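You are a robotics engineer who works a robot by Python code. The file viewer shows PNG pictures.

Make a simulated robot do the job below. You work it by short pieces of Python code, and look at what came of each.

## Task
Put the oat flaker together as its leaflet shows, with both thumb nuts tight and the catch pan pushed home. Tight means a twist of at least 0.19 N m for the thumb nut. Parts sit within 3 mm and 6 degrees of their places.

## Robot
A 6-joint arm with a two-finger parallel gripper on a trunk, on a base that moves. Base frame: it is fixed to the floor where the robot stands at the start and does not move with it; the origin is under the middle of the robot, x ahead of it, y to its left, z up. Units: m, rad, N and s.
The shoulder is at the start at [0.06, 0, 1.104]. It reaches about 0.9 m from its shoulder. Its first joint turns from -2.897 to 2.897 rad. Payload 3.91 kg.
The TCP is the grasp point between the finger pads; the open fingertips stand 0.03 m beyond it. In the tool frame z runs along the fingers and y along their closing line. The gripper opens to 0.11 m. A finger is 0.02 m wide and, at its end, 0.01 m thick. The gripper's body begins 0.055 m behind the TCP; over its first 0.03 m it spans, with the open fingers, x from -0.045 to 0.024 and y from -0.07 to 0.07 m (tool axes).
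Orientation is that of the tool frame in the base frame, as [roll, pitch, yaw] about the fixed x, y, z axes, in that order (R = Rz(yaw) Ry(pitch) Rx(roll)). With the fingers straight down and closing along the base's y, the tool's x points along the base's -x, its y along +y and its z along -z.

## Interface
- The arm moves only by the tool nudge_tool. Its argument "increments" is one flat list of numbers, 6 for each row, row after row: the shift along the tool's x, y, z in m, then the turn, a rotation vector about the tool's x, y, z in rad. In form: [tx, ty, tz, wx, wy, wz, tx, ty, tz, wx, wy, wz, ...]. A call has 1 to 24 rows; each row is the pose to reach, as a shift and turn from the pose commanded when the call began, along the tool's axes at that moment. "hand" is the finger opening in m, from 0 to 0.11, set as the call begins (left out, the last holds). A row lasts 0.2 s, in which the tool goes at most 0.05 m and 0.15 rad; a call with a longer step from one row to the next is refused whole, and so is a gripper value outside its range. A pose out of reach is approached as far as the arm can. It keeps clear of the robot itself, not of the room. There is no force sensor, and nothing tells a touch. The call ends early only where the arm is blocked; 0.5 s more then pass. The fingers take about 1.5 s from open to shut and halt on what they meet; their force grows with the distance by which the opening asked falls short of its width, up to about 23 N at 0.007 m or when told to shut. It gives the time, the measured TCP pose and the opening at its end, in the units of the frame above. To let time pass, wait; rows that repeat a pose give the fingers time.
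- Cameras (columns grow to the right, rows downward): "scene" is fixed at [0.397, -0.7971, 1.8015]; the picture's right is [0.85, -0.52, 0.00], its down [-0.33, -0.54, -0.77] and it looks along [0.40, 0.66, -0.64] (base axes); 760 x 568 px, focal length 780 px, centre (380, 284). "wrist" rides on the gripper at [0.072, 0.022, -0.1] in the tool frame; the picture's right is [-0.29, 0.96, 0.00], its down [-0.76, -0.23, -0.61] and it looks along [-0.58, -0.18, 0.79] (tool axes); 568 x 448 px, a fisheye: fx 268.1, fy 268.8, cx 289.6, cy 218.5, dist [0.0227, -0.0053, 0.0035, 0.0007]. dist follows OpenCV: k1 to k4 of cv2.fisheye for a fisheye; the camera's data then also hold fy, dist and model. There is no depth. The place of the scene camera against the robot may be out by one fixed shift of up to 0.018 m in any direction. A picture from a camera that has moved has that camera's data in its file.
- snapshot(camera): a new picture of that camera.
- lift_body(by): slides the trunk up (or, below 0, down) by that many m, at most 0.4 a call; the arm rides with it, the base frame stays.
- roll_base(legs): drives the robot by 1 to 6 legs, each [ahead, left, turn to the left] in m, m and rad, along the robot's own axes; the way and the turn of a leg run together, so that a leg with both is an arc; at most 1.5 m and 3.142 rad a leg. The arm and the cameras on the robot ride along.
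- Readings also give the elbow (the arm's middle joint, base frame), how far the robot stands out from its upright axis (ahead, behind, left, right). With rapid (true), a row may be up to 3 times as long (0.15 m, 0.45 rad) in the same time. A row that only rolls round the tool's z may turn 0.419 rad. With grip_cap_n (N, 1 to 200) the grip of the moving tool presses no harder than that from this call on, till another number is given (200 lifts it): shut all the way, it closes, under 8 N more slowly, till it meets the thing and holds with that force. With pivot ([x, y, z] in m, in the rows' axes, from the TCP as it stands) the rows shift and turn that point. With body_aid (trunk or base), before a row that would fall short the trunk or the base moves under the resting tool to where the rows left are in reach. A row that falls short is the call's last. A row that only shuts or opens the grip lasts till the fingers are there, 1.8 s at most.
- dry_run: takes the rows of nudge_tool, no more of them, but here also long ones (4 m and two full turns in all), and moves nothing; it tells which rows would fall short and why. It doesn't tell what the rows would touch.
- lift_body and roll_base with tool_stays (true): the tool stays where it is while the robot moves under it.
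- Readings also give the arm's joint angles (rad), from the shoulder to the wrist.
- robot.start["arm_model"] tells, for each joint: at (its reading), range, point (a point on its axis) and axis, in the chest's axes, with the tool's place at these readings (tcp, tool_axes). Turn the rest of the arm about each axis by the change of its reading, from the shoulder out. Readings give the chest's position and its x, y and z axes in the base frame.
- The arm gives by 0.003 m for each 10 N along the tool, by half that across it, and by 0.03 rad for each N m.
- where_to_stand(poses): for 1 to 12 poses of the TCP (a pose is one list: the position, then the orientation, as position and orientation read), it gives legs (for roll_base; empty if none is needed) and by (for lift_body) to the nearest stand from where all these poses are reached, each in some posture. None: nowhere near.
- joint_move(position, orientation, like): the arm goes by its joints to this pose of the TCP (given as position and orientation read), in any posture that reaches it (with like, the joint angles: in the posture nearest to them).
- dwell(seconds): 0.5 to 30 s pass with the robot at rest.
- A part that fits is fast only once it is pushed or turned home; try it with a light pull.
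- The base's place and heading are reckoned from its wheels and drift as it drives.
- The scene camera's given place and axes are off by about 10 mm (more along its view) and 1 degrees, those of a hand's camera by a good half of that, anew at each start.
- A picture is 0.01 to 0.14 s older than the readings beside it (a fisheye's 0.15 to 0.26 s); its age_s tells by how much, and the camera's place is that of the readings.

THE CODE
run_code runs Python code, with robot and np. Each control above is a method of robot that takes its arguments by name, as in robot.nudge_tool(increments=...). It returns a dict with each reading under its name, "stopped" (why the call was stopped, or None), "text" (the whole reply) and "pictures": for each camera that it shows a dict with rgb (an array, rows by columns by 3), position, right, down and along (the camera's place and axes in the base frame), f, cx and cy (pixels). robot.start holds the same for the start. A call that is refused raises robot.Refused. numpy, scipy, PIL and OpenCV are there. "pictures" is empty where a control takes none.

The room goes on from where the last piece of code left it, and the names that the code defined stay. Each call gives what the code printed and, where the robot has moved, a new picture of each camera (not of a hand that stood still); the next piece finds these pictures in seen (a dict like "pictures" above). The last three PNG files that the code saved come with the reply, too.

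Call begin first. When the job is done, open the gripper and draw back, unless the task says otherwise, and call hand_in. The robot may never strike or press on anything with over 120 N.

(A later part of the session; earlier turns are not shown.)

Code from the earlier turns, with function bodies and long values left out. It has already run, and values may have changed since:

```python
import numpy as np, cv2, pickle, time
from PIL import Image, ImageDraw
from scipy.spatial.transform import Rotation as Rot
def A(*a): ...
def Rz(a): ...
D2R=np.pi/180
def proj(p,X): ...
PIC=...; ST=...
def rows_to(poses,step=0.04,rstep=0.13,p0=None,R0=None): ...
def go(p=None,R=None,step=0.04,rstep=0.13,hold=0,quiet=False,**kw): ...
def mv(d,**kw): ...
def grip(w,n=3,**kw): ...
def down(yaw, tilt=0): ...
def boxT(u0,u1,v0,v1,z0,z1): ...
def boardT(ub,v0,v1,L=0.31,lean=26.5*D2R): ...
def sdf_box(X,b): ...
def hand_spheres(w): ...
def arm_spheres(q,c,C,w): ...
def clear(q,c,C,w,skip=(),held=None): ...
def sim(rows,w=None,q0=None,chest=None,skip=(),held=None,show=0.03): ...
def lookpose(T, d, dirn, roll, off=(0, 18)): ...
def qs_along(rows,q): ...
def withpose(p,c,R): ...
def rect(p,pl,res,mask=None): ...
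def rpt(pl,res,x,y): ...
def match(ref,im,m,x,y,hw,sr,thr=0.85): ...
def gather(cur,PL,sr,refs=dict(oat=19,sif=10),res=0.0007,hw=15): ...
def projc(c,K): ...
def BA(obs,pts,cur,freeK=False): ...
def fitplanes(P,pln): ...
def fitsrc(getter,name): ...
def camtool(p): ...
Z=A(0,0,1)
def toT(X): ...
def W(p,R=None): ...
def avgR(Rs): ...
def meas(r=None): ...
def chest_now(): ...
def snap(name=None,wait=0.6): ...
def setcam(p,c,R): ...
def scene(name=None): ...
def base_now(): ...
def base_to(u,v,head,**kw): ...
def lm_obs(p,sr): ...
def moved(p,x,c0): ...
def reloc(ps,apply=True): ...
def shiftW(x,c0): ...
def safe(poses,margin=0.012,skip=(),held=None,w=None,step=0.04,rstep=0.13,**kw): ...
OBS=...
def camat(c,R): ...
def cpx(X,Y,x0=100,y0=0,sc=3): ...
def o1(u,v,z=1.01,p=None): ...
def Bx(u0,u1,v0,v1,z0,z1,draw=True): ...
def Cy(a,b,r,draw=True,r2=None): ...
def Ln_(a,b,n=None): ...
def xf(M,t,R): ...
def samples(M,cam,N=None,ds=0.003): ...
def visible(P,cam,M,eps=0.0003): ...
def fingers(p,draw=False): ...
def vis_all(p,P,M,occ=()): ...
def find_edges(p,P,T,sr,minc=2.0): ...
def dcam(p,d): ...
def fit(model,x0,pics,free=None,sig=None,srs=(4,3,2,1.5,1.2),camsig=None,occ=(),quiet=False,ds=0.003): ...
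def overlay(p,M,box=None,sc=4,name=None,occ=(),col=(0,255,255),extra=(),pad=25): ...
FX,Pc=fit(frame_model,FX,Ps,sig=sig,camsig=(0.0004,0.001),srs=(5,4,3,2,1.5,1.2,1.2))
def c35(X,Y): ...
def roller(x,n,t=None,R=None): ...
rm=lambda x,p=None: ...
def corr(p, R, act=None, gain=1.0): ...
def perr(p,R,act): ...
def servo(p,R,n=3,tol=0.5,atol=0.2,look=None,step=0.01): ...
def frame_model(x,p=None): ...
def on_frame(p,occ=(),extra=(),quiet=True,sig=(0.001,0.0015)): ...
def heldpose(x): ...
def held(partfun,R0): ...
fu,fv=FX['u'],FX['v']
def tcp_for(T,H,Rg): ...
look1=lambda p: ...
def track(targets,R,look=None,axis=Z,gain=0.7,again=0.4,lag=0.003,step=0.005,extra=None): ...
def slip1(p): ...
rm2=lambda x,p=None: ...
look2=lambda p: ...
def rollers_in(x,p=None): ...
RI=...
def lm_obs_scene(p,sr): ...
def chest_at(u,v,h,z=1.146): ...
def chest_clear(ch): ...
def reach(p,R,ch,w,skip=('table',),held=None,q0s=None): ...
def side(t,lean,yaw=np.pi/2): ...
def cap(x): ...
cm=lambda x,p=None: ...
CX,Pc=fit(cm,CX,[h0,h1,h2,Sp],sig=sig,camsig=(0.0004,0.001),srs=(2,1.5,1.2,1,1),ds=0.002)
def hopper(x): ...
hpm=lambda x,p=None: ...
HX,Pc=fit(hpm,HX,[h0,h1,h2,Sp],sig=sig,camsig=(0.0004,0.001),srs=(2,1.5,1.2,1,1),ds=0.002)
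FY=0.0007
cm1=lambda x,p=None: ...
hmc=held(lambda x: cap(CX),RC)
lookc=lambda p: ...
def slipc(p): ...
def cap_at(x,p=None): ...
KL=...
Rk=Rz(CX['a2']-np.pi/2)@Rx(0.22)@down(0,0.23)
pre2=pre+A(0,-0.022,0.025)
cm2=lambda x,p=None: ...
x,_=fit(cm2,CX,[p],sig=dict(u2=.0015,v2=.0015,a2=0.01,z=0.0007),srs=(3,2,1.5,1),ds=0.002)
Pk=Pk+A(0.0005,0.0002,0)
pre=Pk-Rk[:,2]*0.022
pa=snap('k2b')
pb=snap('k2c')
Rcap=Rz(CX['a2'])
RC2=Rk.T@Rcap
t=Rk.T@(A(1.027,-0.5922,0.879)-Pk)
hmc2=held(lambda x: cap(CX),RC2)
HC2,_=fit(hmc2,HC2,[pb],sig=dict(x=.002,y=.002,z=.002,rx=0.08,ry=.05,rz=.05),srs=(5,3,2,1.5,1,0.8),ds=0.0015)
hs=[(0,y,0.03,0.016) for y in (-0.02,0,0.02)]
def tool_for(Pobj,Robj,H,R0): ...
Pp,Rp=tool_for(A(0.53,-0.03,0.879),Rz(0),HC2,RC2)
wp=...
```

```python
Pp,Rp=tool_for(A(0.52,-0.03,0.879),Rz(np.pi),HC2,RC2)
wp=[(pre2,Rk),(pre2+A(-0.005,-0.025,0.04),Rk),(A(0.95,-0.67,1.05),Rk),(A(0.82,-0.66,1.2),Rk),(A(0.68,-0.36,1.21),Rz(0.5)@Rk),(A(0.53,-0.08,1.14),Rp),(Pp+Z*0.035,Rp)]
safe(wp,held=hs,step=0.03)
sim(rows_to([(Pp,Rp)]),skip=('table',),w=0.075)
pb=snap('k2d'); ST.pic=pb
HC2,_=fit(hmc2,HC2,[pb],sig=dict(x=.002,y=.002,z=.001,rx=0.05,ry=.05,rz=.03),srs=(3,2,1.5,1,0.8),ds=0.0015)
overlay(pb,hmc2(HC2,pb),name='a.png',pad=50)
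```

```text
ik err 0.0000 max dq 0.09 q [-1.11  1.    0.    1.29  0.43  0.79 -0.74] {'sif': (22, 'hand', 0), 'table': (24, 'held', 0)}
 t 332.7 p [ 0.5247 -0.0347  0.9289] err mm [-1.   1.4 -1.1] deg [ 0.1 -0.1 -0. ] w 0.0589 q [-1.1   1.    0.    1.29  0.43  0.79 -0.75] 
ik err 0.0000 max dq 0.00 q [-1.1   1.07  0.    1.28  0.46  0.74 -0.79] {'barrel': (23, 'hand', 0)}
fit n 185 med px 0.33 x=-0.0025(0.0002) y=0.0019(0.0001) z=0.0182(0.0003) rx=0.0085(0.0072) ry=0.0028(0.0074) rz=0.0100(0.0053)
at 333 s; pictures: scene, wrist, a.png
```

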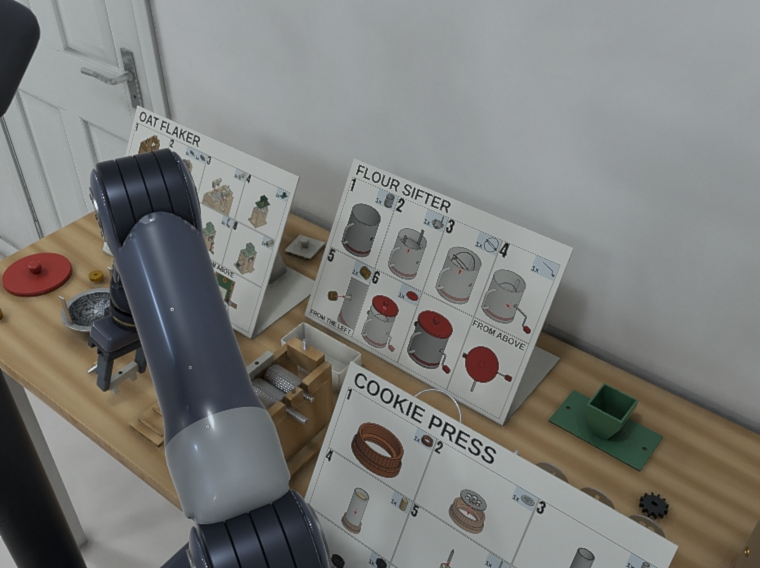

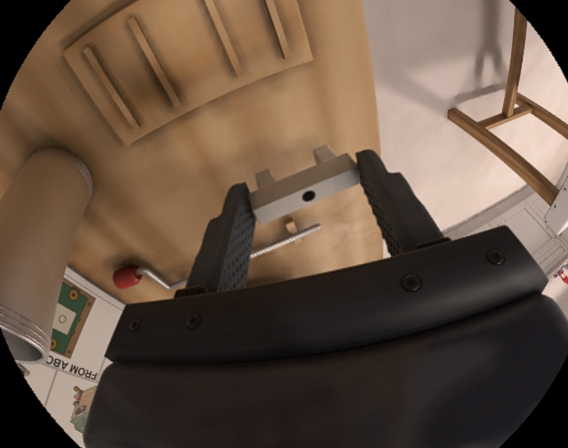

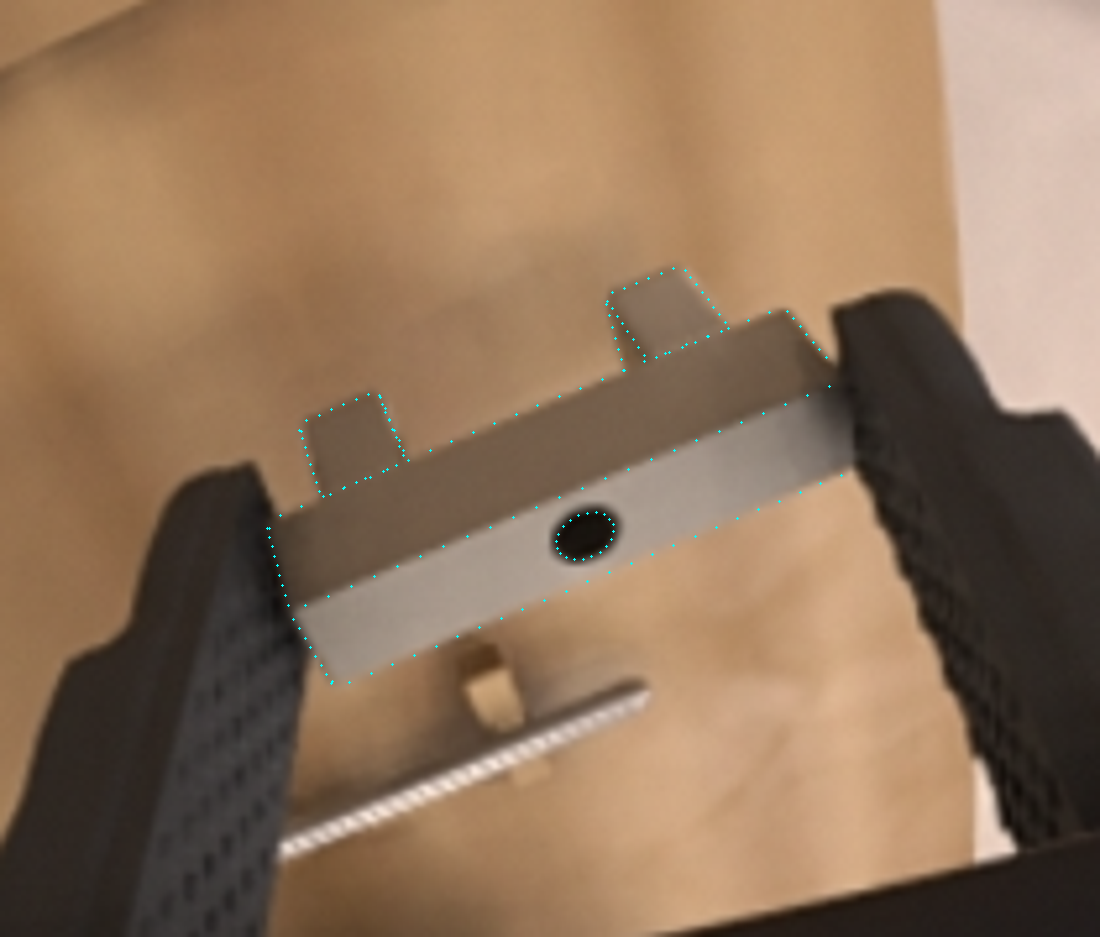

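```python
ok=track([Pp+Z*h for h in (0.018,0.007,0.002,0.0,-0.001)],Rp,step=0.006,lag=0.003)
grip(0.072,n=4)
go(ST.p-Rp[:,2]*0.03,step=0.008); mv([0,0,0.03],step=0.015)
Rg=down(0); G=A(0.52,-0.03,0.879)-Rg@A(0,FY,0.019)
safe([(G+Z*0.07,down(0.7)),(G+Z*0.05,Rg)],hand=0.032)
ST.pic=snap()
ok=track([G+Z*h for h in (0.03,0.022)],Rg,step=0.008)
x=dict(u=0.52,v=-0.03,z=0.879,rx=0,ry=0,rz=0)
x,_=fit(cap_at,x,[ST.pic],sig=dict(u=.002,v=.002,rz=0.03,z=0.0005),srs=(4,2,1.5,1),ds=0.002)
overlay(ST.pic,cap_at(x),name='a.png',pad=60)
```

```text
at [ 0.5257 -0.0361  0.913 ] err [ 0.45 -0.95  0.06] [ 0.07 -0.1  -0.05] w 0.0589 
  at [ 0.5257 -0.0361  0.902 ] err [-0.88 -0.16 -0.42] [ 0.05 -0.06 -0.01] w 0.0589 
  at [ 0.5257 -0.0361  0.897 ] err [-0.11 -0.53 -0.15] [ 0.02 -0.04 -0.  ] w 0.0589 
  at [ 0.5257 -0.0361  0.895 ] err [ 0.35 -1.17 -0.25] [ 0.07 -0.1  -0.  ] w 0.0589 
  at [ 0.5257 -0.0361  0.894 ] err [ 1.   -0.02  0.82] [ 0.05 -0.07 -0.02] w 0.0589 
 t 340.6 p [ 0.5264 -0.0354  0.8948] err mm [-0.1 -0.3 -0.3] deg [ 0.1 -0.2 -0.2] w 0.0718 q [-1.1   1.07  0.    1.28  0.46  0.74 -0.78] 
 t 341.8 p [ 0.5322 -0.0419  0.9239] err mm [-0.8 -0.1  0.4] deg [ 0.2 -0.3 -0.1] w 0.0718 q [-1.09  1.    0.    1.31  0.44  0.78 -0.77] 
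 t 342.6 p [ 0.5322 -0.0424  0.9539] err mm [-0.8 -0.6  0.3] deg [ 0.1 -0.2 -0.1] w 0.0718 q [-1.09  0.94  0.    1.31  0.41  0.83 -0.74] 
ik err 0.0000 max dq 0.19 q [-1.23  1.    0.    1.18  0.    0.97  1.23] {}
 t 345.7 p [ 0.5202 -0.0301  0.9478] err mm [ 0.2  0.6 -0.2] deg [ 0.1 -0.1 -0. ] w 0.032 q [-1.23  1.    0.    1.18 -0.    0.96  1.23] 
  at [ 0.52   -0.0307  0.928 ] err [-0.85  0.07  0.99] [ 0.01 -0.09  0.09] w 0.032 
  at [ 0.52   -0.0307  0.92  ] err [ 0.34 -0.57  0.6 ] [ 0.05 -0.11  0.09] w 0.032 
fit n 164 med px 0.27 u=0.5207(0.0002) v=-0.0291(0.0000) rz=0.0024(0.0021) z=0.8788(0.0003)
at 349 s; pictures: scene, wrist, a.png
```

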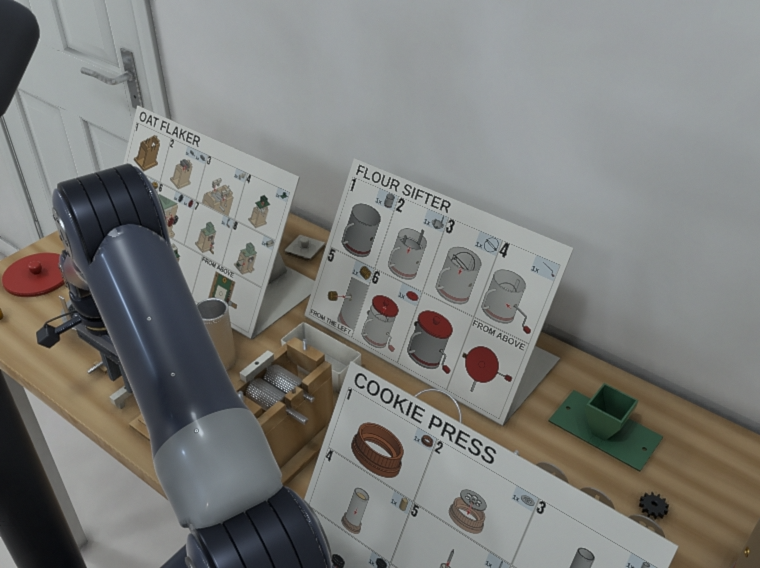

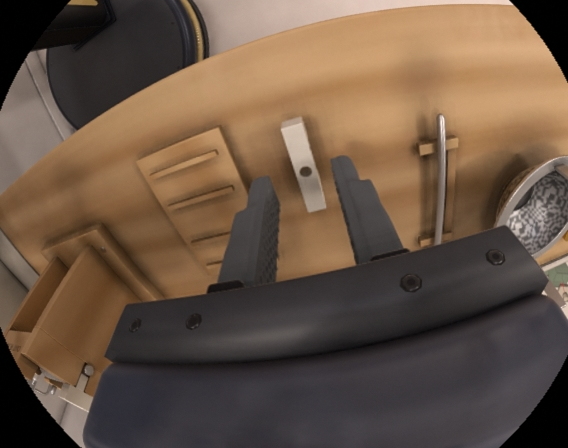

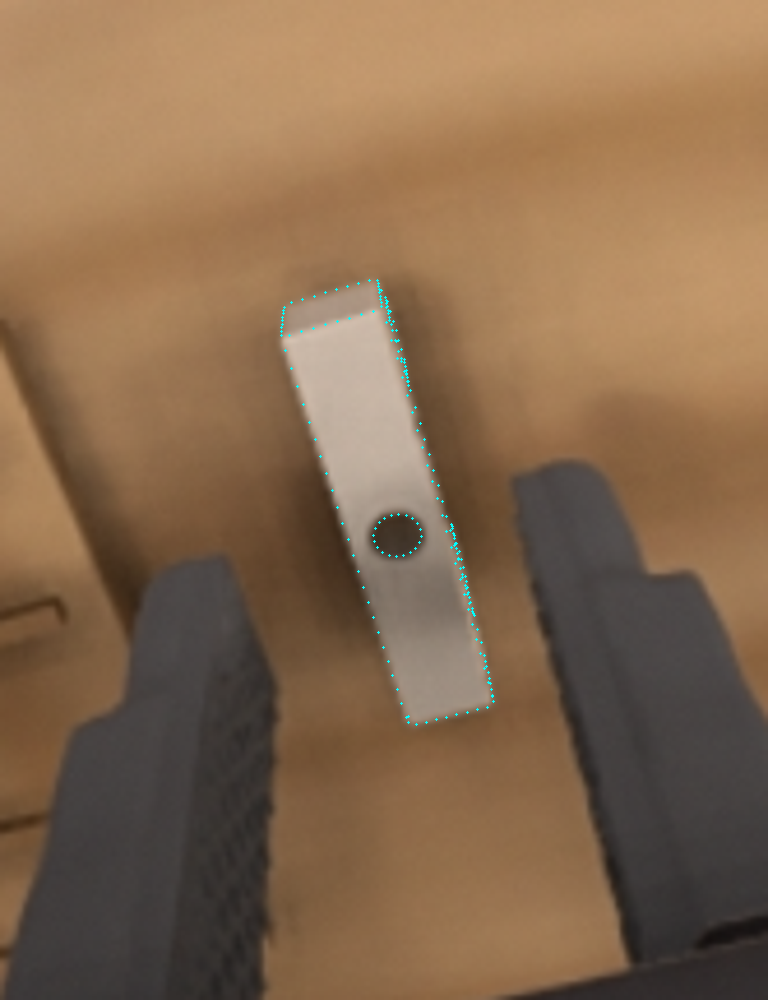

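```python
G=A(x['u'],x['v'],0.879)-Rg@A(0,FY,0.019)
ok=track([G+Z*h for h in (0.009,0.0)],Rg,step=0.006)
grip(0.0,n=5)
mv([0,0,0.05],step=0.012)
pic=snap('k3'); print(pic['w'])
HC=dict(x=0,y=FY,z=0.0188,rx=0,ry=0,rz=0)
HC,_=fit(hmc,HC,[pic],sig=dict(x=.001,y=.001,z=.0005,rx=0.003,ry=.003,rz=.005),srs=(2,1.5,1,0.8),ds=0.0015)
TR=A(fu,fv-0.036,0.9848+0.0138)
hs=[(x,0,0.034,0.016) for x in (-0.02,0,0.02)]
safe([(A(0.53,-0.05,1.11),Rg),(A(fu,-0.32,1.11),Rg),(A(fu,-0.321,1.075),Rg)],held=hs,step=0.03)
KL.update(u=fu,v=fv+0.036,z=0.999,rx=0,ry=0,rz=0); occR=rollers_in(RI)+cap_at(KL)
p=lookc(lookc(snap())); ST.pic=p
x,_=fit(hmc,HC,[p],sig=dict(x=.001,y=.001,z=.0005,ry=.003,rz=.005),srs=(2,1.5,1,0.8),ds=0.0015)
ok=track([tcp_for(TR+Z*h,HC,Rg) for h in (0.04,0.03,0.023,0.019,0.016)],Rg,lookc,extra=slipc)
p=ST.pic; overlay(p,frame_model(FX),name='a.png',extra=hmc(HC,p),occ=hmc(HC,p)+occR)
```

```text
at [ 0.5207 -0.0298  0.907 ] err [ 0.46 -0.33 -0.97] [ 0.03 -0.12  0.11] w 0.032 
  at [ 0.5207 -0.0298  0.898 ] err [ 0.51  0.12 -0.03] [ 0.04 -0.12  0.13] w 0.032 
 t 353.7 p [ 0.5216 -0.0303  0.8973] err mm [ 0.7 -0.9 -0.8] deg [ 0.  -0.2  0.3] w 0.0111 q [-1.23  1.09  0.    1.16 -0.    0.88  1.22] 
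 t 355.2 p [ 0.5216 -0.0298  0.9478] err mm [ 0.7 -0.3 -0.2] deg [ 0.  -0.2  0.2] w 0.0111 q [-1.23  1.    0.    1.17 -0.    0.97  1.22] 
0.0111
fit n 117 med px 0.31 x=0.0003(0.0002) y=0.0007(0.0001) z=0.0191(0.0003) rx=-0.0001(0.0026) ry=-0.0003(0.0029) rz=0.0012(0.0028)
ik err 0.0000 max dq 0.10 q [-0.69  0.36  0.    1.82  0.    0.96  0.68] {'frame': (26, 'held', 17)}
 t 359.7 p [ 0.6117 -0.3202  1.0759] err mm [0.4 0.8 0.9] deg [-0.1 -0.1  0. ] w 0.0111 q [-0.69  0.36  0.    1.82 -0.    0.96  0.69] 
fit n 117 med px 0.30 x=0.0003(0.0002) y=0.0007(0.0001) z=0.0190(0.0003) ry=-0.0011(0.0028) rz=0.0013(0.0027)
  at [ 0.6115 -0.3212  1.0577] err [-0.17  0.25  0.13] [-0.05 -0.13  0.16] w 0.0111 held x 0.3 z 19.0 ry -0.011
  at [ 0.6115 -0.3212  1.0477] err [-0.39 -0.31 -0.3 ] [-0.02 -0.15  0.19] w 0.0111 held x 0.3 z 19.1 ry -0.005
  at [ 0.6115 -0.3212  1.0407] err [-0.32 -0.92 -0.82] [-0.04 -0.15  0.19] w 0.0111 held x 0.4 z 19.1 ry -0.002
  at [ 0.6115 -0.3212  1.0367] err [ 0.29 -0.25 -0.8 ] [ 0.09  0.09 -0.11] w 0.0111 held x 0.3 z 19.1 ry -0.006
  at [ 0.6115 -0.3212  1.0337] err [-0.38  0.31 -1.16] [ 0.1   0.09 -0.15] w 0.0111 held x 0.2 z 19.1 ry -0.008
at 368 s; pictures: scene, wrist, a.png
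```

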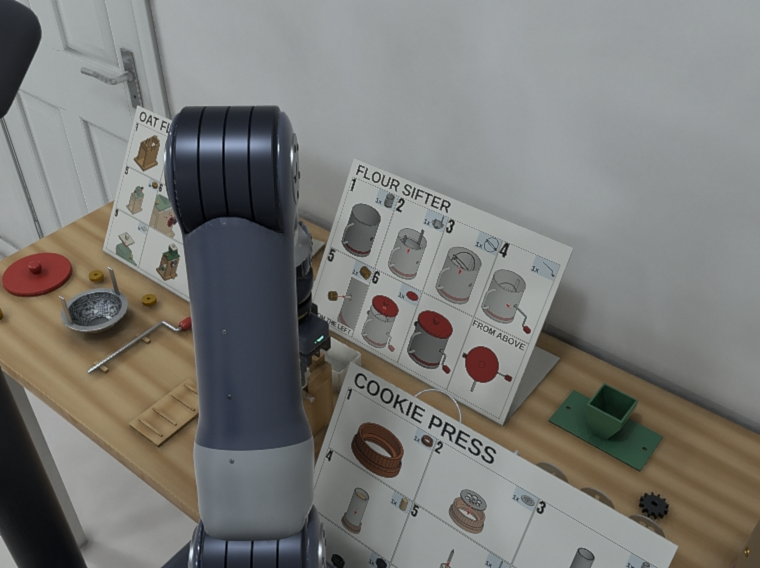

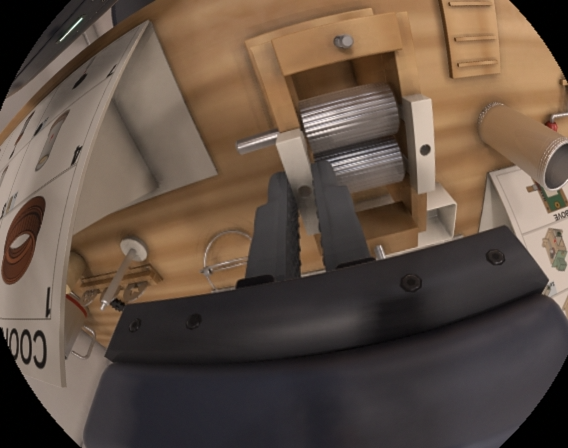

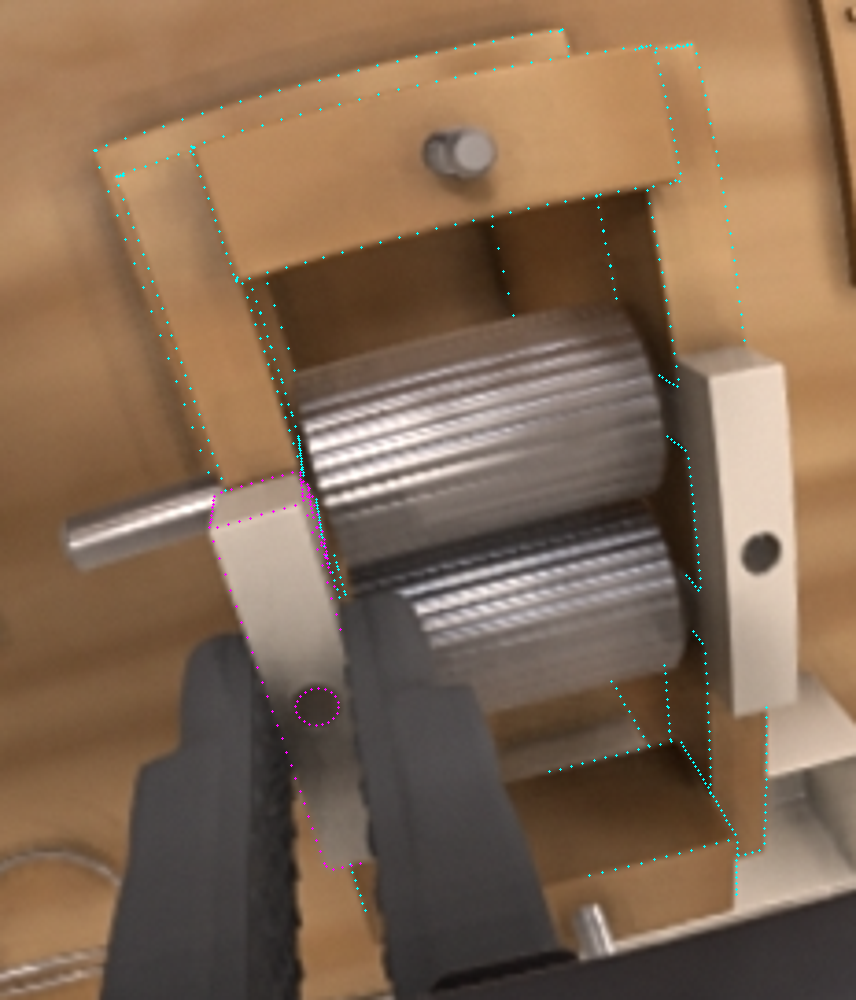

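```python
ok=track([tcp_for(TR+Z*h,HC,Rg) for h in (0.0135,0.011,0.0085,0.006,0.003,0.001)],Rg,lookc,lag=0.002,extra=slipc)
if ok:
    track([tcp_for(TR+Z*h,HC,Rg) for h in (-0.0005,-0.002)],Rg,lookc,lag=0.003,extra=slipc,gain=0.3)
    grip(0.028,n=4)
    mv([0,0,0.02],step=0.007); mv([0,0.03,0.035],step=0.02,hand=0.075)
    KR=dict(u=TR[0],v=TR[1],z=0.999,rx=0,ry=0,rz=0)
    p=on_frame(snap('kR'),occ=cap_at(KR)+occR)
    for K in (KL,KR): fit(cap_at,K,[p],sig=dict(u=.0005,v=.0005,z=.002,ry=.01,rz=.01),occ=frame_model(FX)+rollers_in(RI),srs=(2,1.5,1),ds=0.0015)
    overlay(p,frame_model(FX),name='a.png',extra=cap_at(KL)+cap_at(KR),occ=cap_at(KR)+occR)
```

```text
at [ 0.6115 -0.3212  1.0312] err [-0.07 -0.13 -0.25] [ 0.11  0.11 -0.1 ] w 0.0111 held x 0.3 z 19.0 ry -0.007
  at [ 0.6115 -0.3212  1.0287] err [-0.35  0.13 -0.35] [ 0.15  0.04 -0.11] w 0.0111 held x 0.2 z 19.2 ry -0.005
  at [ 0.6115 -0.3212  1.0262] err [-0.2  -0.04 -0.62] [ 0.05  0.09 -0.17] w 0.0111 held x 0.2 z 19.2 ry -0.008
  at [ 0.6115 -0.3212  1.0237] err [-0.36  0.26  0.39] [ 0.07  0.03 -0.17] w 0.0111 held x 0.3 z 19.0 ry -0.004
  at [ 0.6115 -0.3212  1.0207] err [-0.18 -0.16 -0.16] [ 0.06  0.07 -0.17] w 0.0111 held x 0.2 z 19.1 ry -0.003
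  at [ 0.6115 -0.3212  1.0187] err [-0.22 -0.17  0.59] [-0.45 -0.21  0.4 ] w 0.0111 held x 0.3 z 19.0 ry -0.002
  at [ 0.6115 -0.3212  1.0172] err [0.22 0.34 1.18] [-0.03 -0.07 -0.11] w 0.0111 held x 0.3 z 19.0 ry -0.001
  at [ 0.6115 -0.3212  1.0157] err [0.11 0.26 2.77] [-0.04 -0.17 -0.06] w 0.0111 held x 0.3 z 19.0 ry -0.001
 t 377.6 p [ 0.6122 -0.3213  1.0161] err mm [-0.6  0.   0.7] deg [-0.1 -0.3 -0.1] w 0.0281 q [-0.69  0.49  0.    1.87 -0.    0.78  0.69] 
 t 378.5 p [ 0.6115 -0.3213  1.0353] err mm [-1.4  0.1 -0.2] deg [-0.1 -0.3 -0.1] w 0.0281 q [-0.69  0.44  0.    1.86 -0.    0.84  0.69] 
 t 379.6 p [ 0.6113 -0.2913  1.0714] err mm [-1.6  0.1  1. ] deg [ 0.1  0.1 -0.1] w 0.0755 q [-0.75  0.42  0.    1.76  0.    0.97  0.74] 
fit n 158 med px 0.31 u=0.6118(0.0002) v=-0.2487(0.0001) z=0.9984(0.0006) ry=-0.0043(0.0072) rz=0.0049(0.0031)
fit n 178 med px 0.24 u=0.6118(0.0002) v=-0.3203(0.0001) z=0.9987(0.0005) ry=-0.0017(0.0070) rz=-0.0038(0.0031)
at 380 s; pictures: scene, wrist, a.png
```

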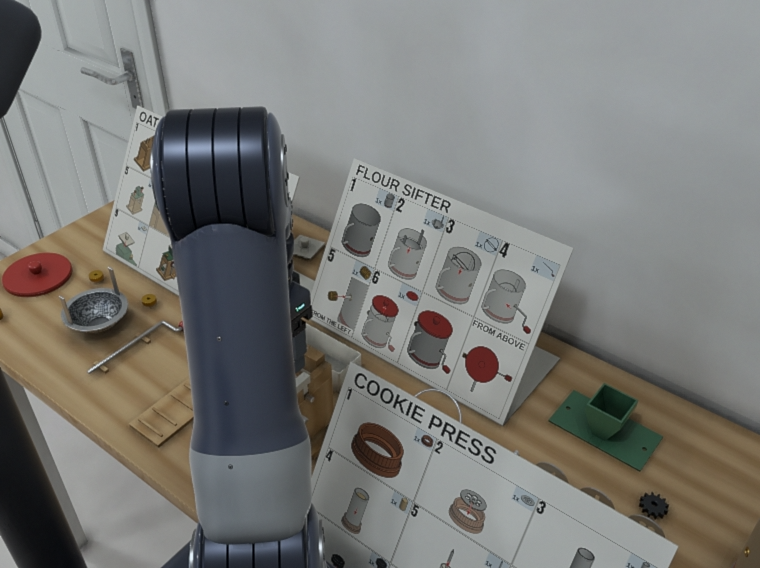

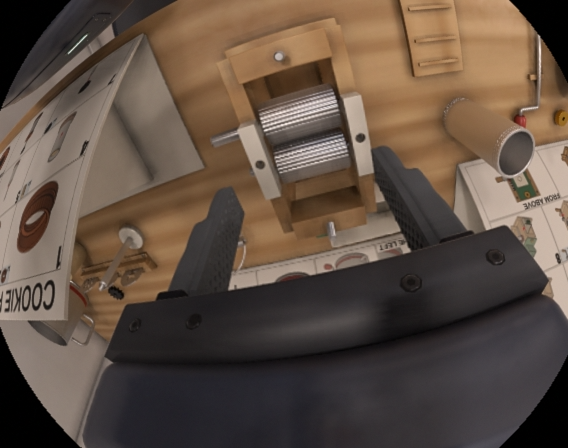

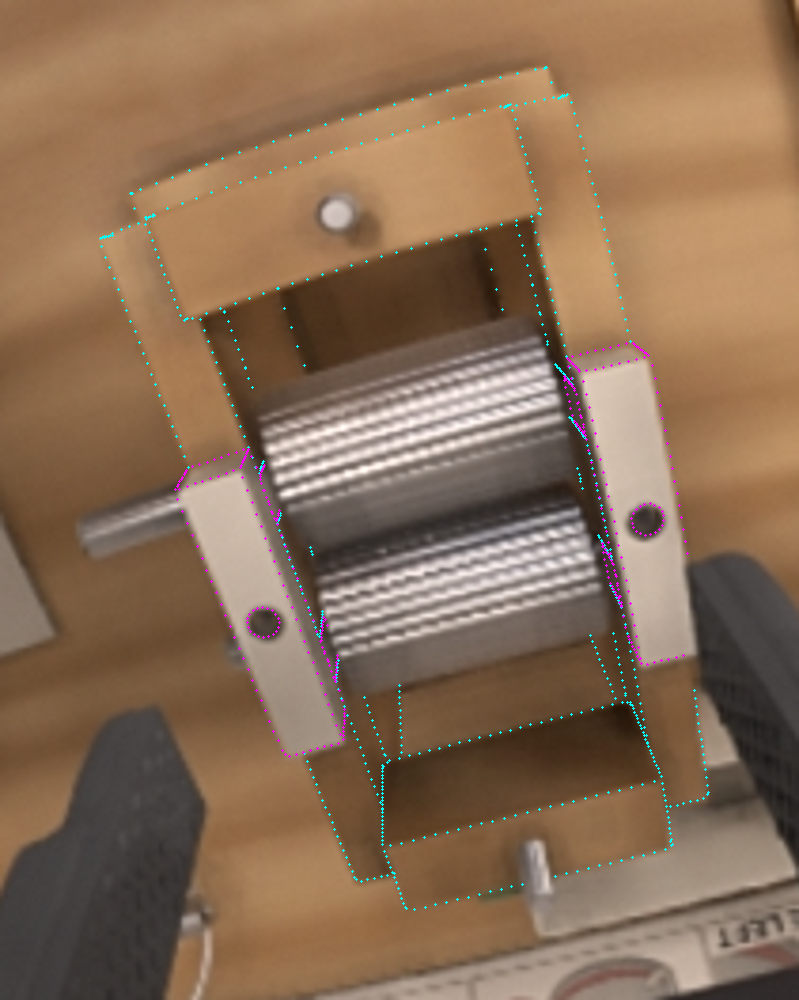

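```python
Rg=down(HX['a']-np.pi/2)
G=A(HX['u'],HX['v'],HX['z']+HX['fh'])-Rg@A(0,FY,0.012)
safe([(A(fu,-0.29,1.19),down(0)),(A(0.7,-0.36,1.21),down(0)),(A(0.82,-0.66,1.2),down(0,0.1)),(A(0.92,-0.67,1.03),Rg),(G+Z*0.045,Rg)],hand=0.08)
ST.pic=snap()
ok=track([G+Z*h for h in (0.03,)],Rg,step=0.008)
x,_=fit(hpm,HX,[ST.pic],sig=dict(u=.001,v=.001,a=0.01,z=0.0005),srs=(3,2,1.5,1),ds=0.002)
overlay(ST.pic,hpm(x),name='a.png',pad=30)
```

```text
ik err 0.0000 max dq 0.12 q [ 0.2   1.14  0.    0.81  0.    1.2  -0.18] {'hopper': (29, 'finger', 21)}
 t 385.6 p [ 0.9396 -0.6681  0.9708] err mm [-0.5  2.1 -0.5] deg [ 0.3 -0.1 -0. ] w 0.0805 q [ 0.19  1.13  0.    0.83  0.    1.19 -0.18] 
  at [ 0.9401 -0.6702  0.9562] err [ 0.5  -0.08  1.13] [ 0.27 -0.11 -0.04] w 0.0805 
fit n 288 med px 0.28 u=0.9405(0.0001) v=-0.6693(0.0000) a=1.5489(0.0013) z=0.8537(0.0001)
at 388 s; pictures: scene, wrist, a.png
```

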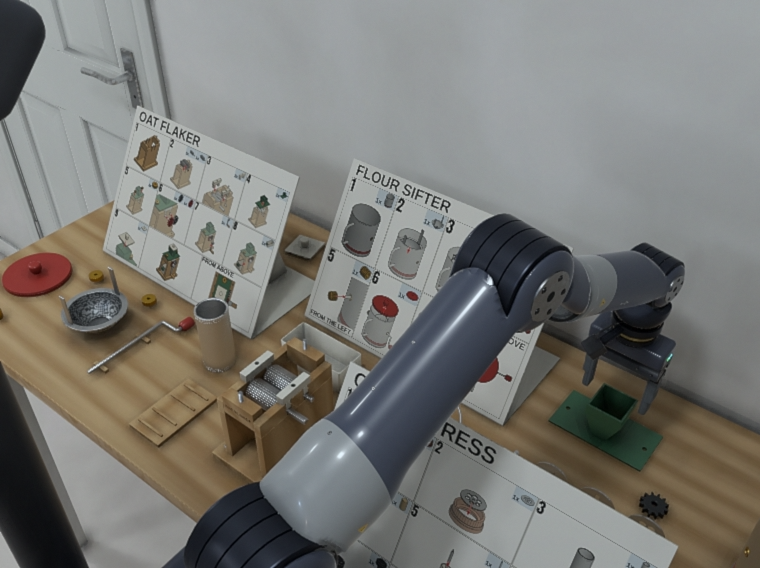

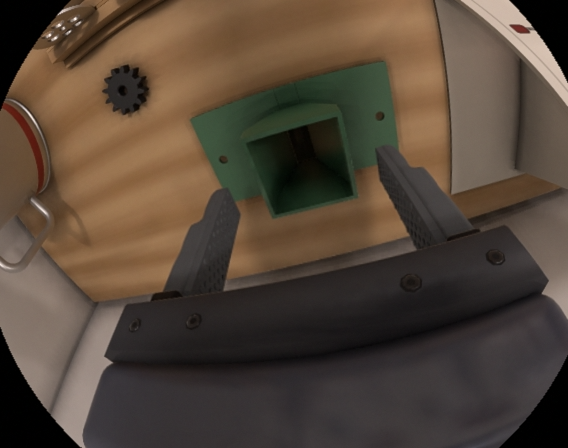

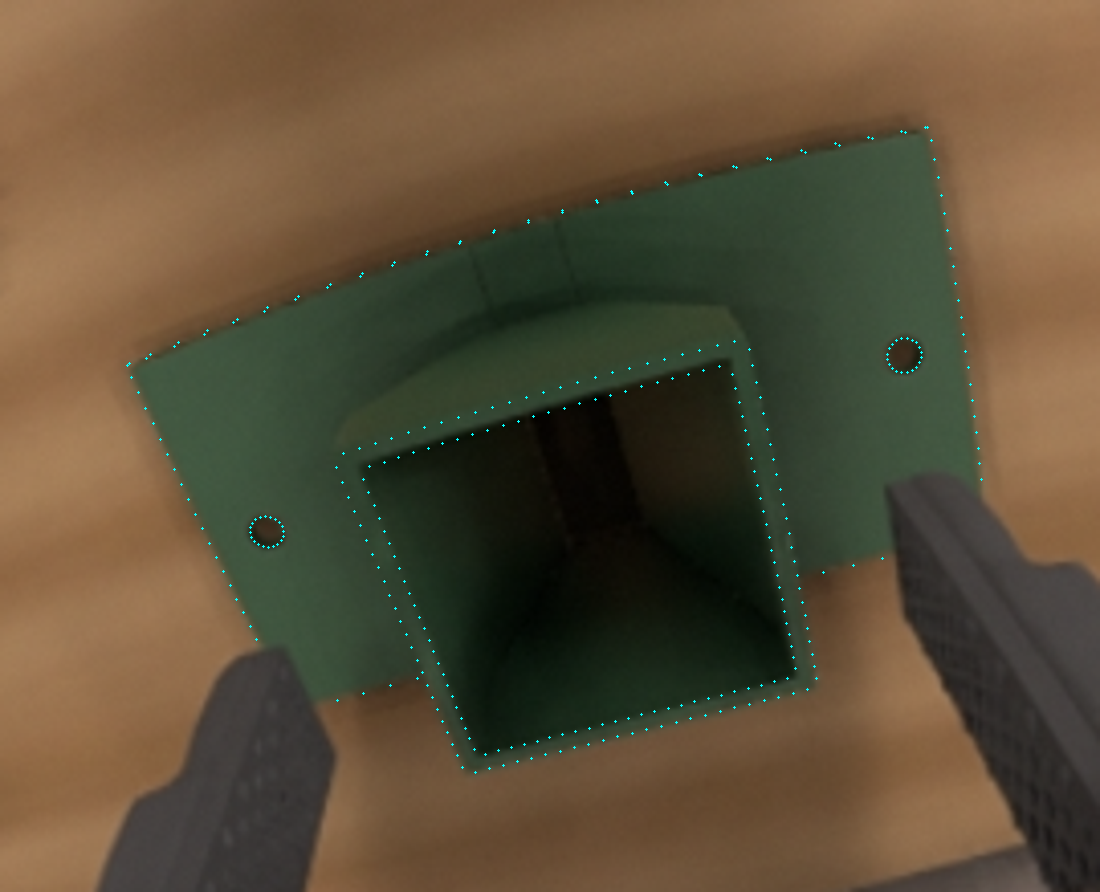

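```python
PIC['h3']=ST.pic
ok=track([G+Z*h for h in (0.014,0.0)],Rg,step=0.008)
grip(0.0,n=5); print(ST.last['gripper_width'])
mv([0,0,0.04],step=0.01)
pic=snap('hp1'); print(pic['w'])
RH=down(0).T@Rz(np.pi/2)
hmh=held(lambda x: hopper(HX),RH)
HH=dict(x=0,y=FY,z=0.012+HX['fh'],rx=0,ry=0,rz=0)
HH,_=fit(hmh,HH,[pic],sig=dict(x=.001,y=.001,z=.001,rx=0.01,ry=.01,rz=.01),srs=(3,2,1.5,1,0.8),ds=0.002)
overlay(pic,hmh(HH,pic),name='a.png')
```

```text
at [ 0.9401 -0.6702  0.9402] err [ 0.8  -0.68  0.62] [ 0.28 -0.16 -0.06] w 0.0805 
  at [ 0.9401 -0.6702  0.9262] err [-0.38 -0.32  0.06] [-0.45  0.05 -0.04] w 0.0805 
 t 392.2 p [ 0.9397 -0.6707  0.9269] err mm [0.3 0.3 1. ] deg [-0.1 -0.1 -0. ] w 0.0576 q [ 0.19  1.2   0.    0.83 -0.01  1.11 -0.17] 
0.0576
 t 393.5 p [ 0.9393 -0.67    0.9666] err mm [-0.1  1.   0.7] deg [ 0.  -0.1 -0.1] w 0.0576 q [ 0.19  1.13  0.    0.83 -0.    1.18 -0.17] 
0.0576
fit n 283 med px 0.41 x=-0.0015(0.0001) y=0.0009(0.0001) z=0.0725(0.0001) rx=-0.0048(0.0011) ry=-0.0175(0.0019) rz=-0.0003(0.0013)
at 394 s; pictures: scene, wrist, a.png
```

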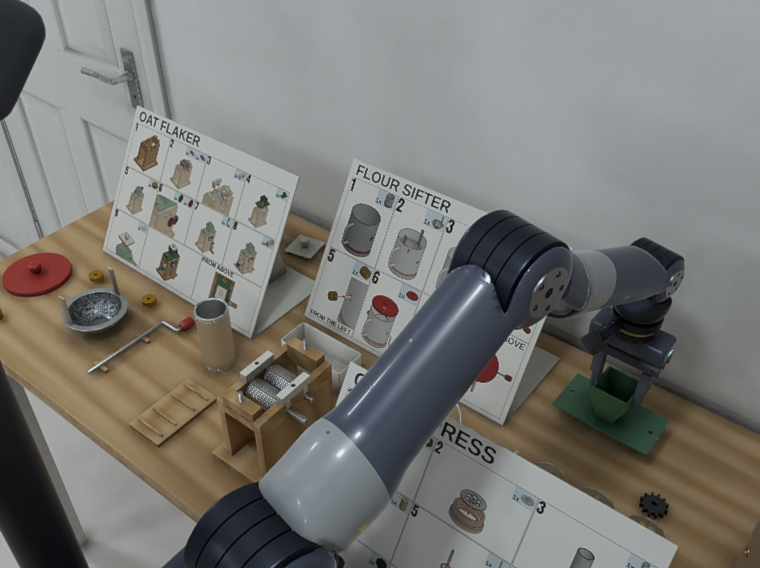

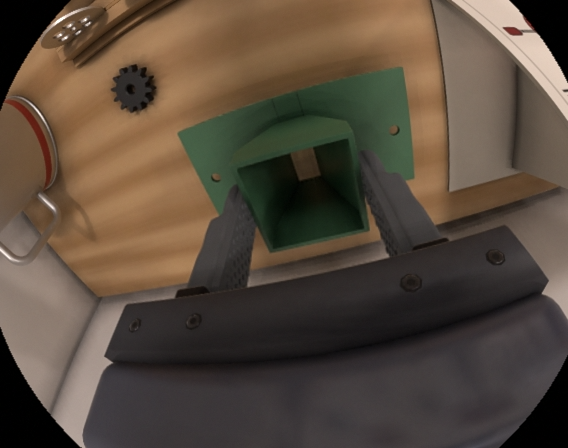

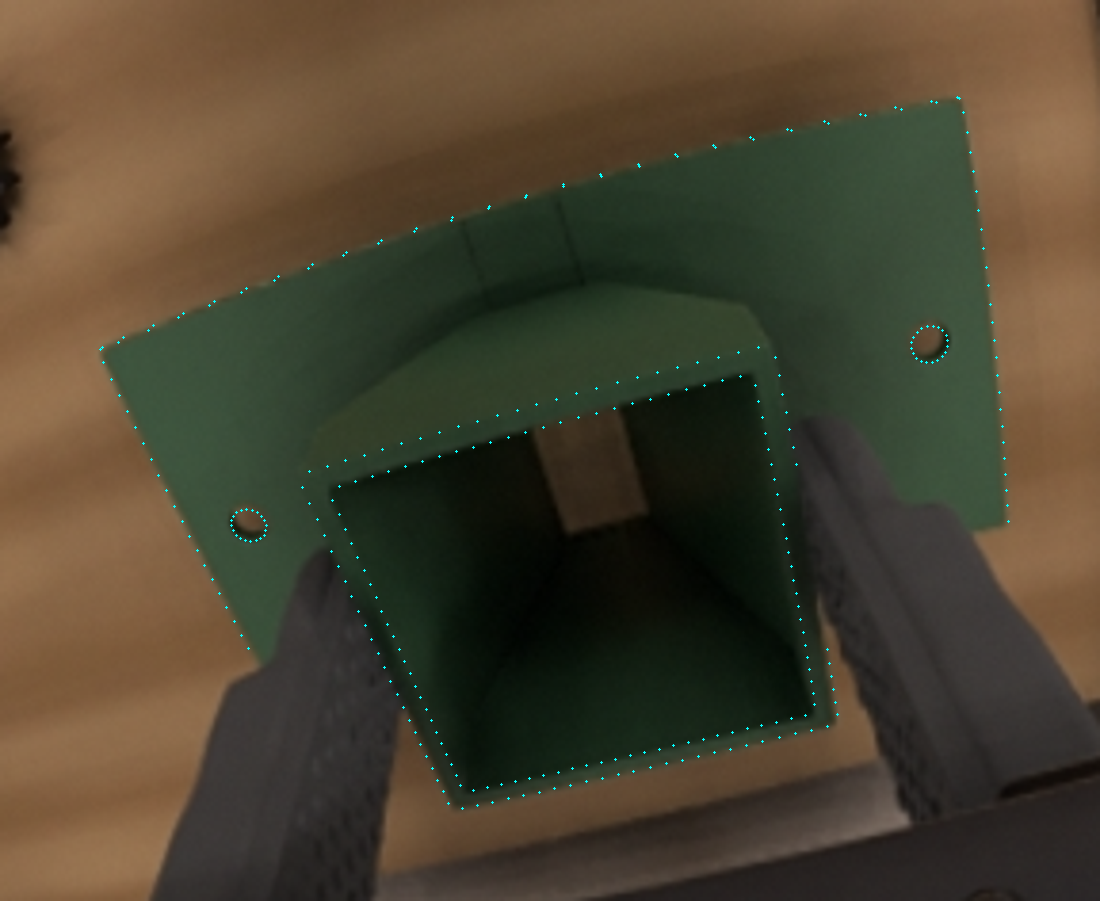

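```python
hmh2=held(lambda x: hopper(dict(HX,**{k:x[k] for k in ('fa','fb','fh','ft','pw','pl')})),RH)
HH=dict(x=0,y=FY,z=0.0725,rx=0,ry=0,rz=0,**{k:HX[k] for k in ('fa','fb','fh','ft','pw','pl')})
HH,_=fit(hmh2,HH,[pic],sig=dict(x=.001,y=.001,z=.0005,rx=0.005,ry=.004,rz=.005,fa=.001,fb=.001,fh=.001,ft=.0005,pw=.0003,pl=.0003),srs=(2,1.5,1,0.8),ds=0.002)
hs=[(x,y,0.072,0.006) for x in (-.037,0,.037) for y in (-.073,-.04,0,.04,.073)]
del OBS['hopper']
Rg=down(np.pi/2)
TH=A(fu,fv,0.999+0.003)
safe([(A(0.9,-0.68,1.1),ST.R),(A(0.8,-0.64,1.2),down(0.3)),(A(0.76,-0.33,1.2),Rg),(A(fu,fv,1.18),Rg),(A(fu,fv,1.125),Rg)],held=hs,step=0.03)
KR.update(u=fu,v=fv-0.036,z=0.999)
occR=rollers_in(RI)+cap_at(KL)+cap_at(KR)
lookh=lambda p: on_frame(p,occ=hmh2(HH,p)+occR)
p0=snap(); p=lookh(p0); ST.pic=p; print((p['tcp']-p0['tcp'])*1000)
x,_=fit(hmh2,HH,[p],sig=dict(x=.001,y=.001,z=.0005,rx=0.005,ry=.004,rz=.005),srs=(2,1.5,1,0.8),ds=0.002)
overlay(p,frame_model(FX),name='a.png',extra=hmh2(HH,p),occ=hmh2(HH,p)+occR,box=(140,0,460,260),sc=3.7)
```

```text
fit n 282 med px 0.15 x=-0.0010(0.0002) y=0.0009(0.0001) z=0.0726(0.0003) rx=-0.0063(0.0011) ry=-0.0005(0.0032) rz=-0.0008(0.0012) fa=0.0288(0.0001) fb=0.0287(0.0002) fh=0.0600(0.0004) ft=0.0026(0.0001) pw=0.0421(0.0002) pl=0.0778(0.0001)
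ik err 0.0000 max dq 0.08 q [-0.77  0.33  0.    1.67 -0.    1.13 -0.8 ] {'studR': (29, 'held', 28), 'studF': (29, 'held', 28)}
 t 401.2 p [ 0.6097 -0.2851  1.127 ] err mm [-1.5 -0.6  2. ] deg [ 0.1 -0.2 -0.2] w 0.0576 q [-0.76  0.33  0.    1.68  0.    1.13 -0.81] 
[ 0.4329  0.3344 -0.1094]
fit n 293 med px 0.19 x=-0.0011(0.0001) y=0.0009(0.0000) z=0.0726(0.0001) rx=-0.0060(0.0010) ry=-0.0014(0.0013) rz=-0.0013(0.0012)
at 402 s; pictures: scene, wrist, a.png
```

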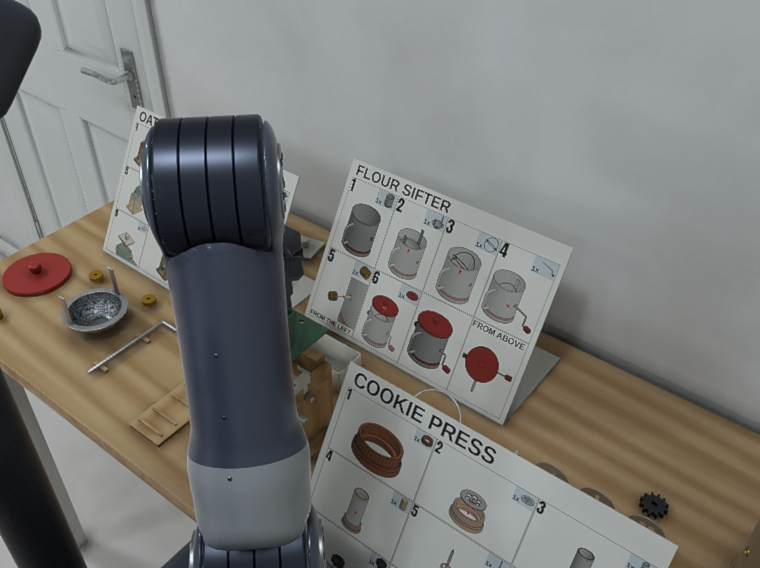

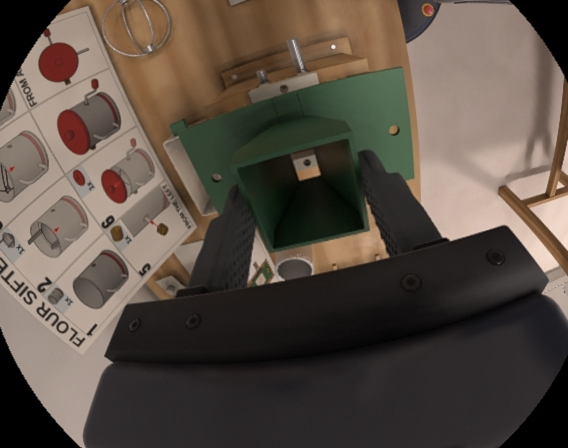

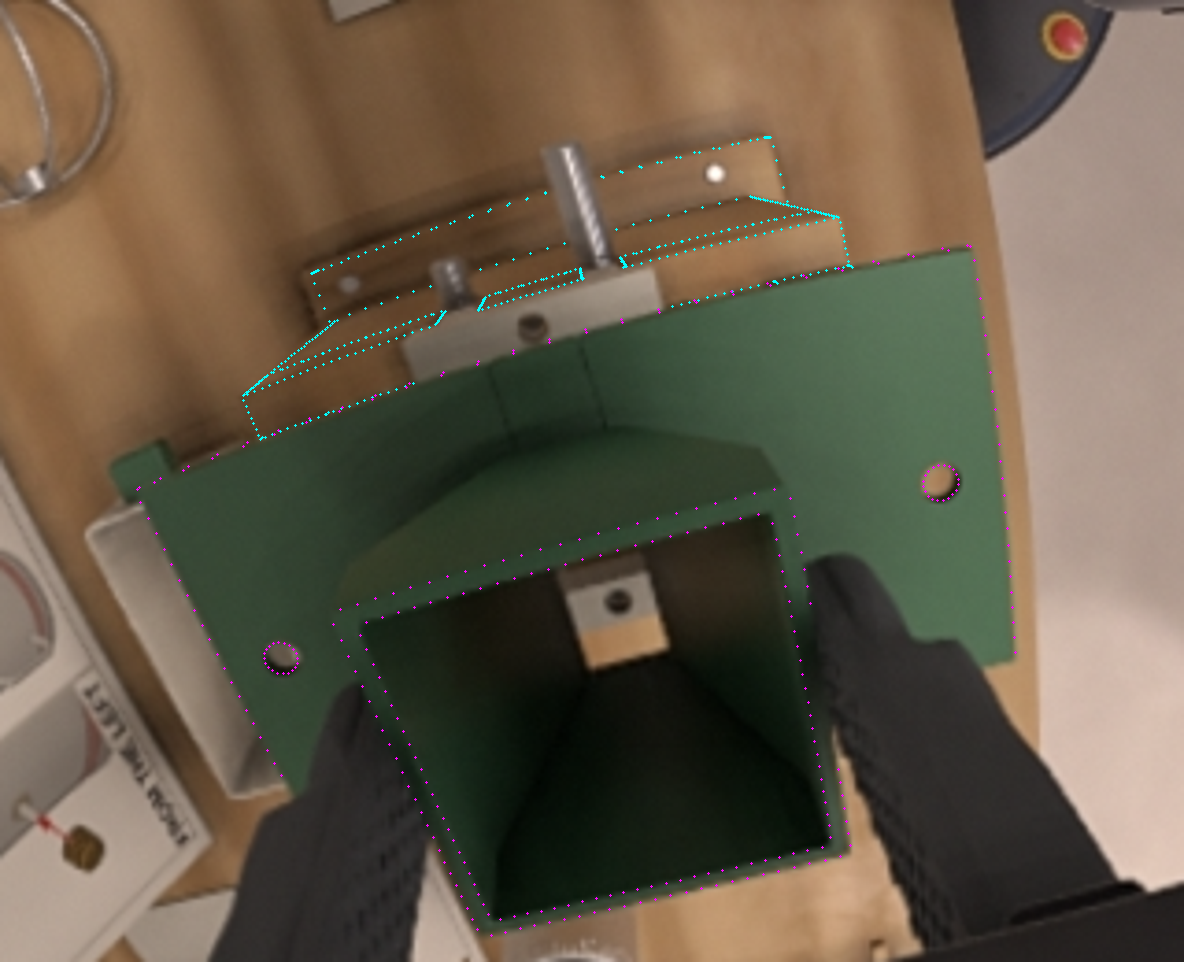

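```python
HH.update(x=-0.00105,rx=-0.006,ry=-0.001,rz=-0.001)
caps=cap_at(KL)+cap_at(KR)
lookh=lambda p: on_frame(p,occ=hmh2(HH,p)+rollers_in(RI),extra=caps,sig=(0.0006,0.001))
def tgt(h): return tool_for(TH+Z*h,Rz(np.pi),HH,RH)
Rg=tgt(0)[1]; print(Rot.from_matrix(Rg@down(np.pi/2).T).as_rotvec()/D2R)
ok=track([tgt(h)[0] for h in (0.04,0.032,0.027,0.024,0.0215,0.020)],Rg,lookh)
p=ST.pic
studs=[Cy((fu+s*0.0653,fv,1.017),(fu+s*0.0653,fv,1.0173),0.003,'top') for s in(-1,1)]
def holes(p,name):
    ims=[]
    for s in(1,-1):
        c=proj(p,A(fu+s*0.0653,fv,1.0173)).astype(int); box=(c[0]-15,c[1]-15,c[0]+15,c[1]+15)
        ims.append(np.vstack([np.array(overlay(p,studs,box=box,sc=16)),np.array(Image.fromarray(p['rgb']).crop(box).resize((480,480),Image.BICUBIC))]))
    Image.fromarray(np.hstack(ims)).save(name)
holes(p,'a.png')
```

```text
[-0.0573 -0.3438 -0.0573]
  at [ 0.6117 -0.2855  1.1146] err [ 0.43  0.57 -1.64] [ 0.2   0.21 -0.02] w 0.0576 
  at [ 0.6117 -0.2855  1.1066] err [-0.27 -0.07 -2.25] [ 0.22  0.18 -0.08] w 0.0576 
  at [ 0.6117 -0.2855  1.1016] err [-0.31 -0.3  -1.9 ] [-0.1   0.02  0.31] w 0.0576 
  at [ 0.6117 -0.2855  1.0986] err [ 0.22  0.58 -1.71] [-0.11 -0.    0.3 ] w 0.0576 
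  at [ 0.6117 -0.2855  1.0961] err [ 0.6   0.15 -1.72] [-0.09  0.03  0.3 ] w 0.0576 
  at [ 0.6117 -0.2855  1.0946] err [ 0.11 -0.75 -1.91] [-0.21  0.06 -0.25] w 0.0576
at 409 s; pictures: scene, wrist, a.png
```

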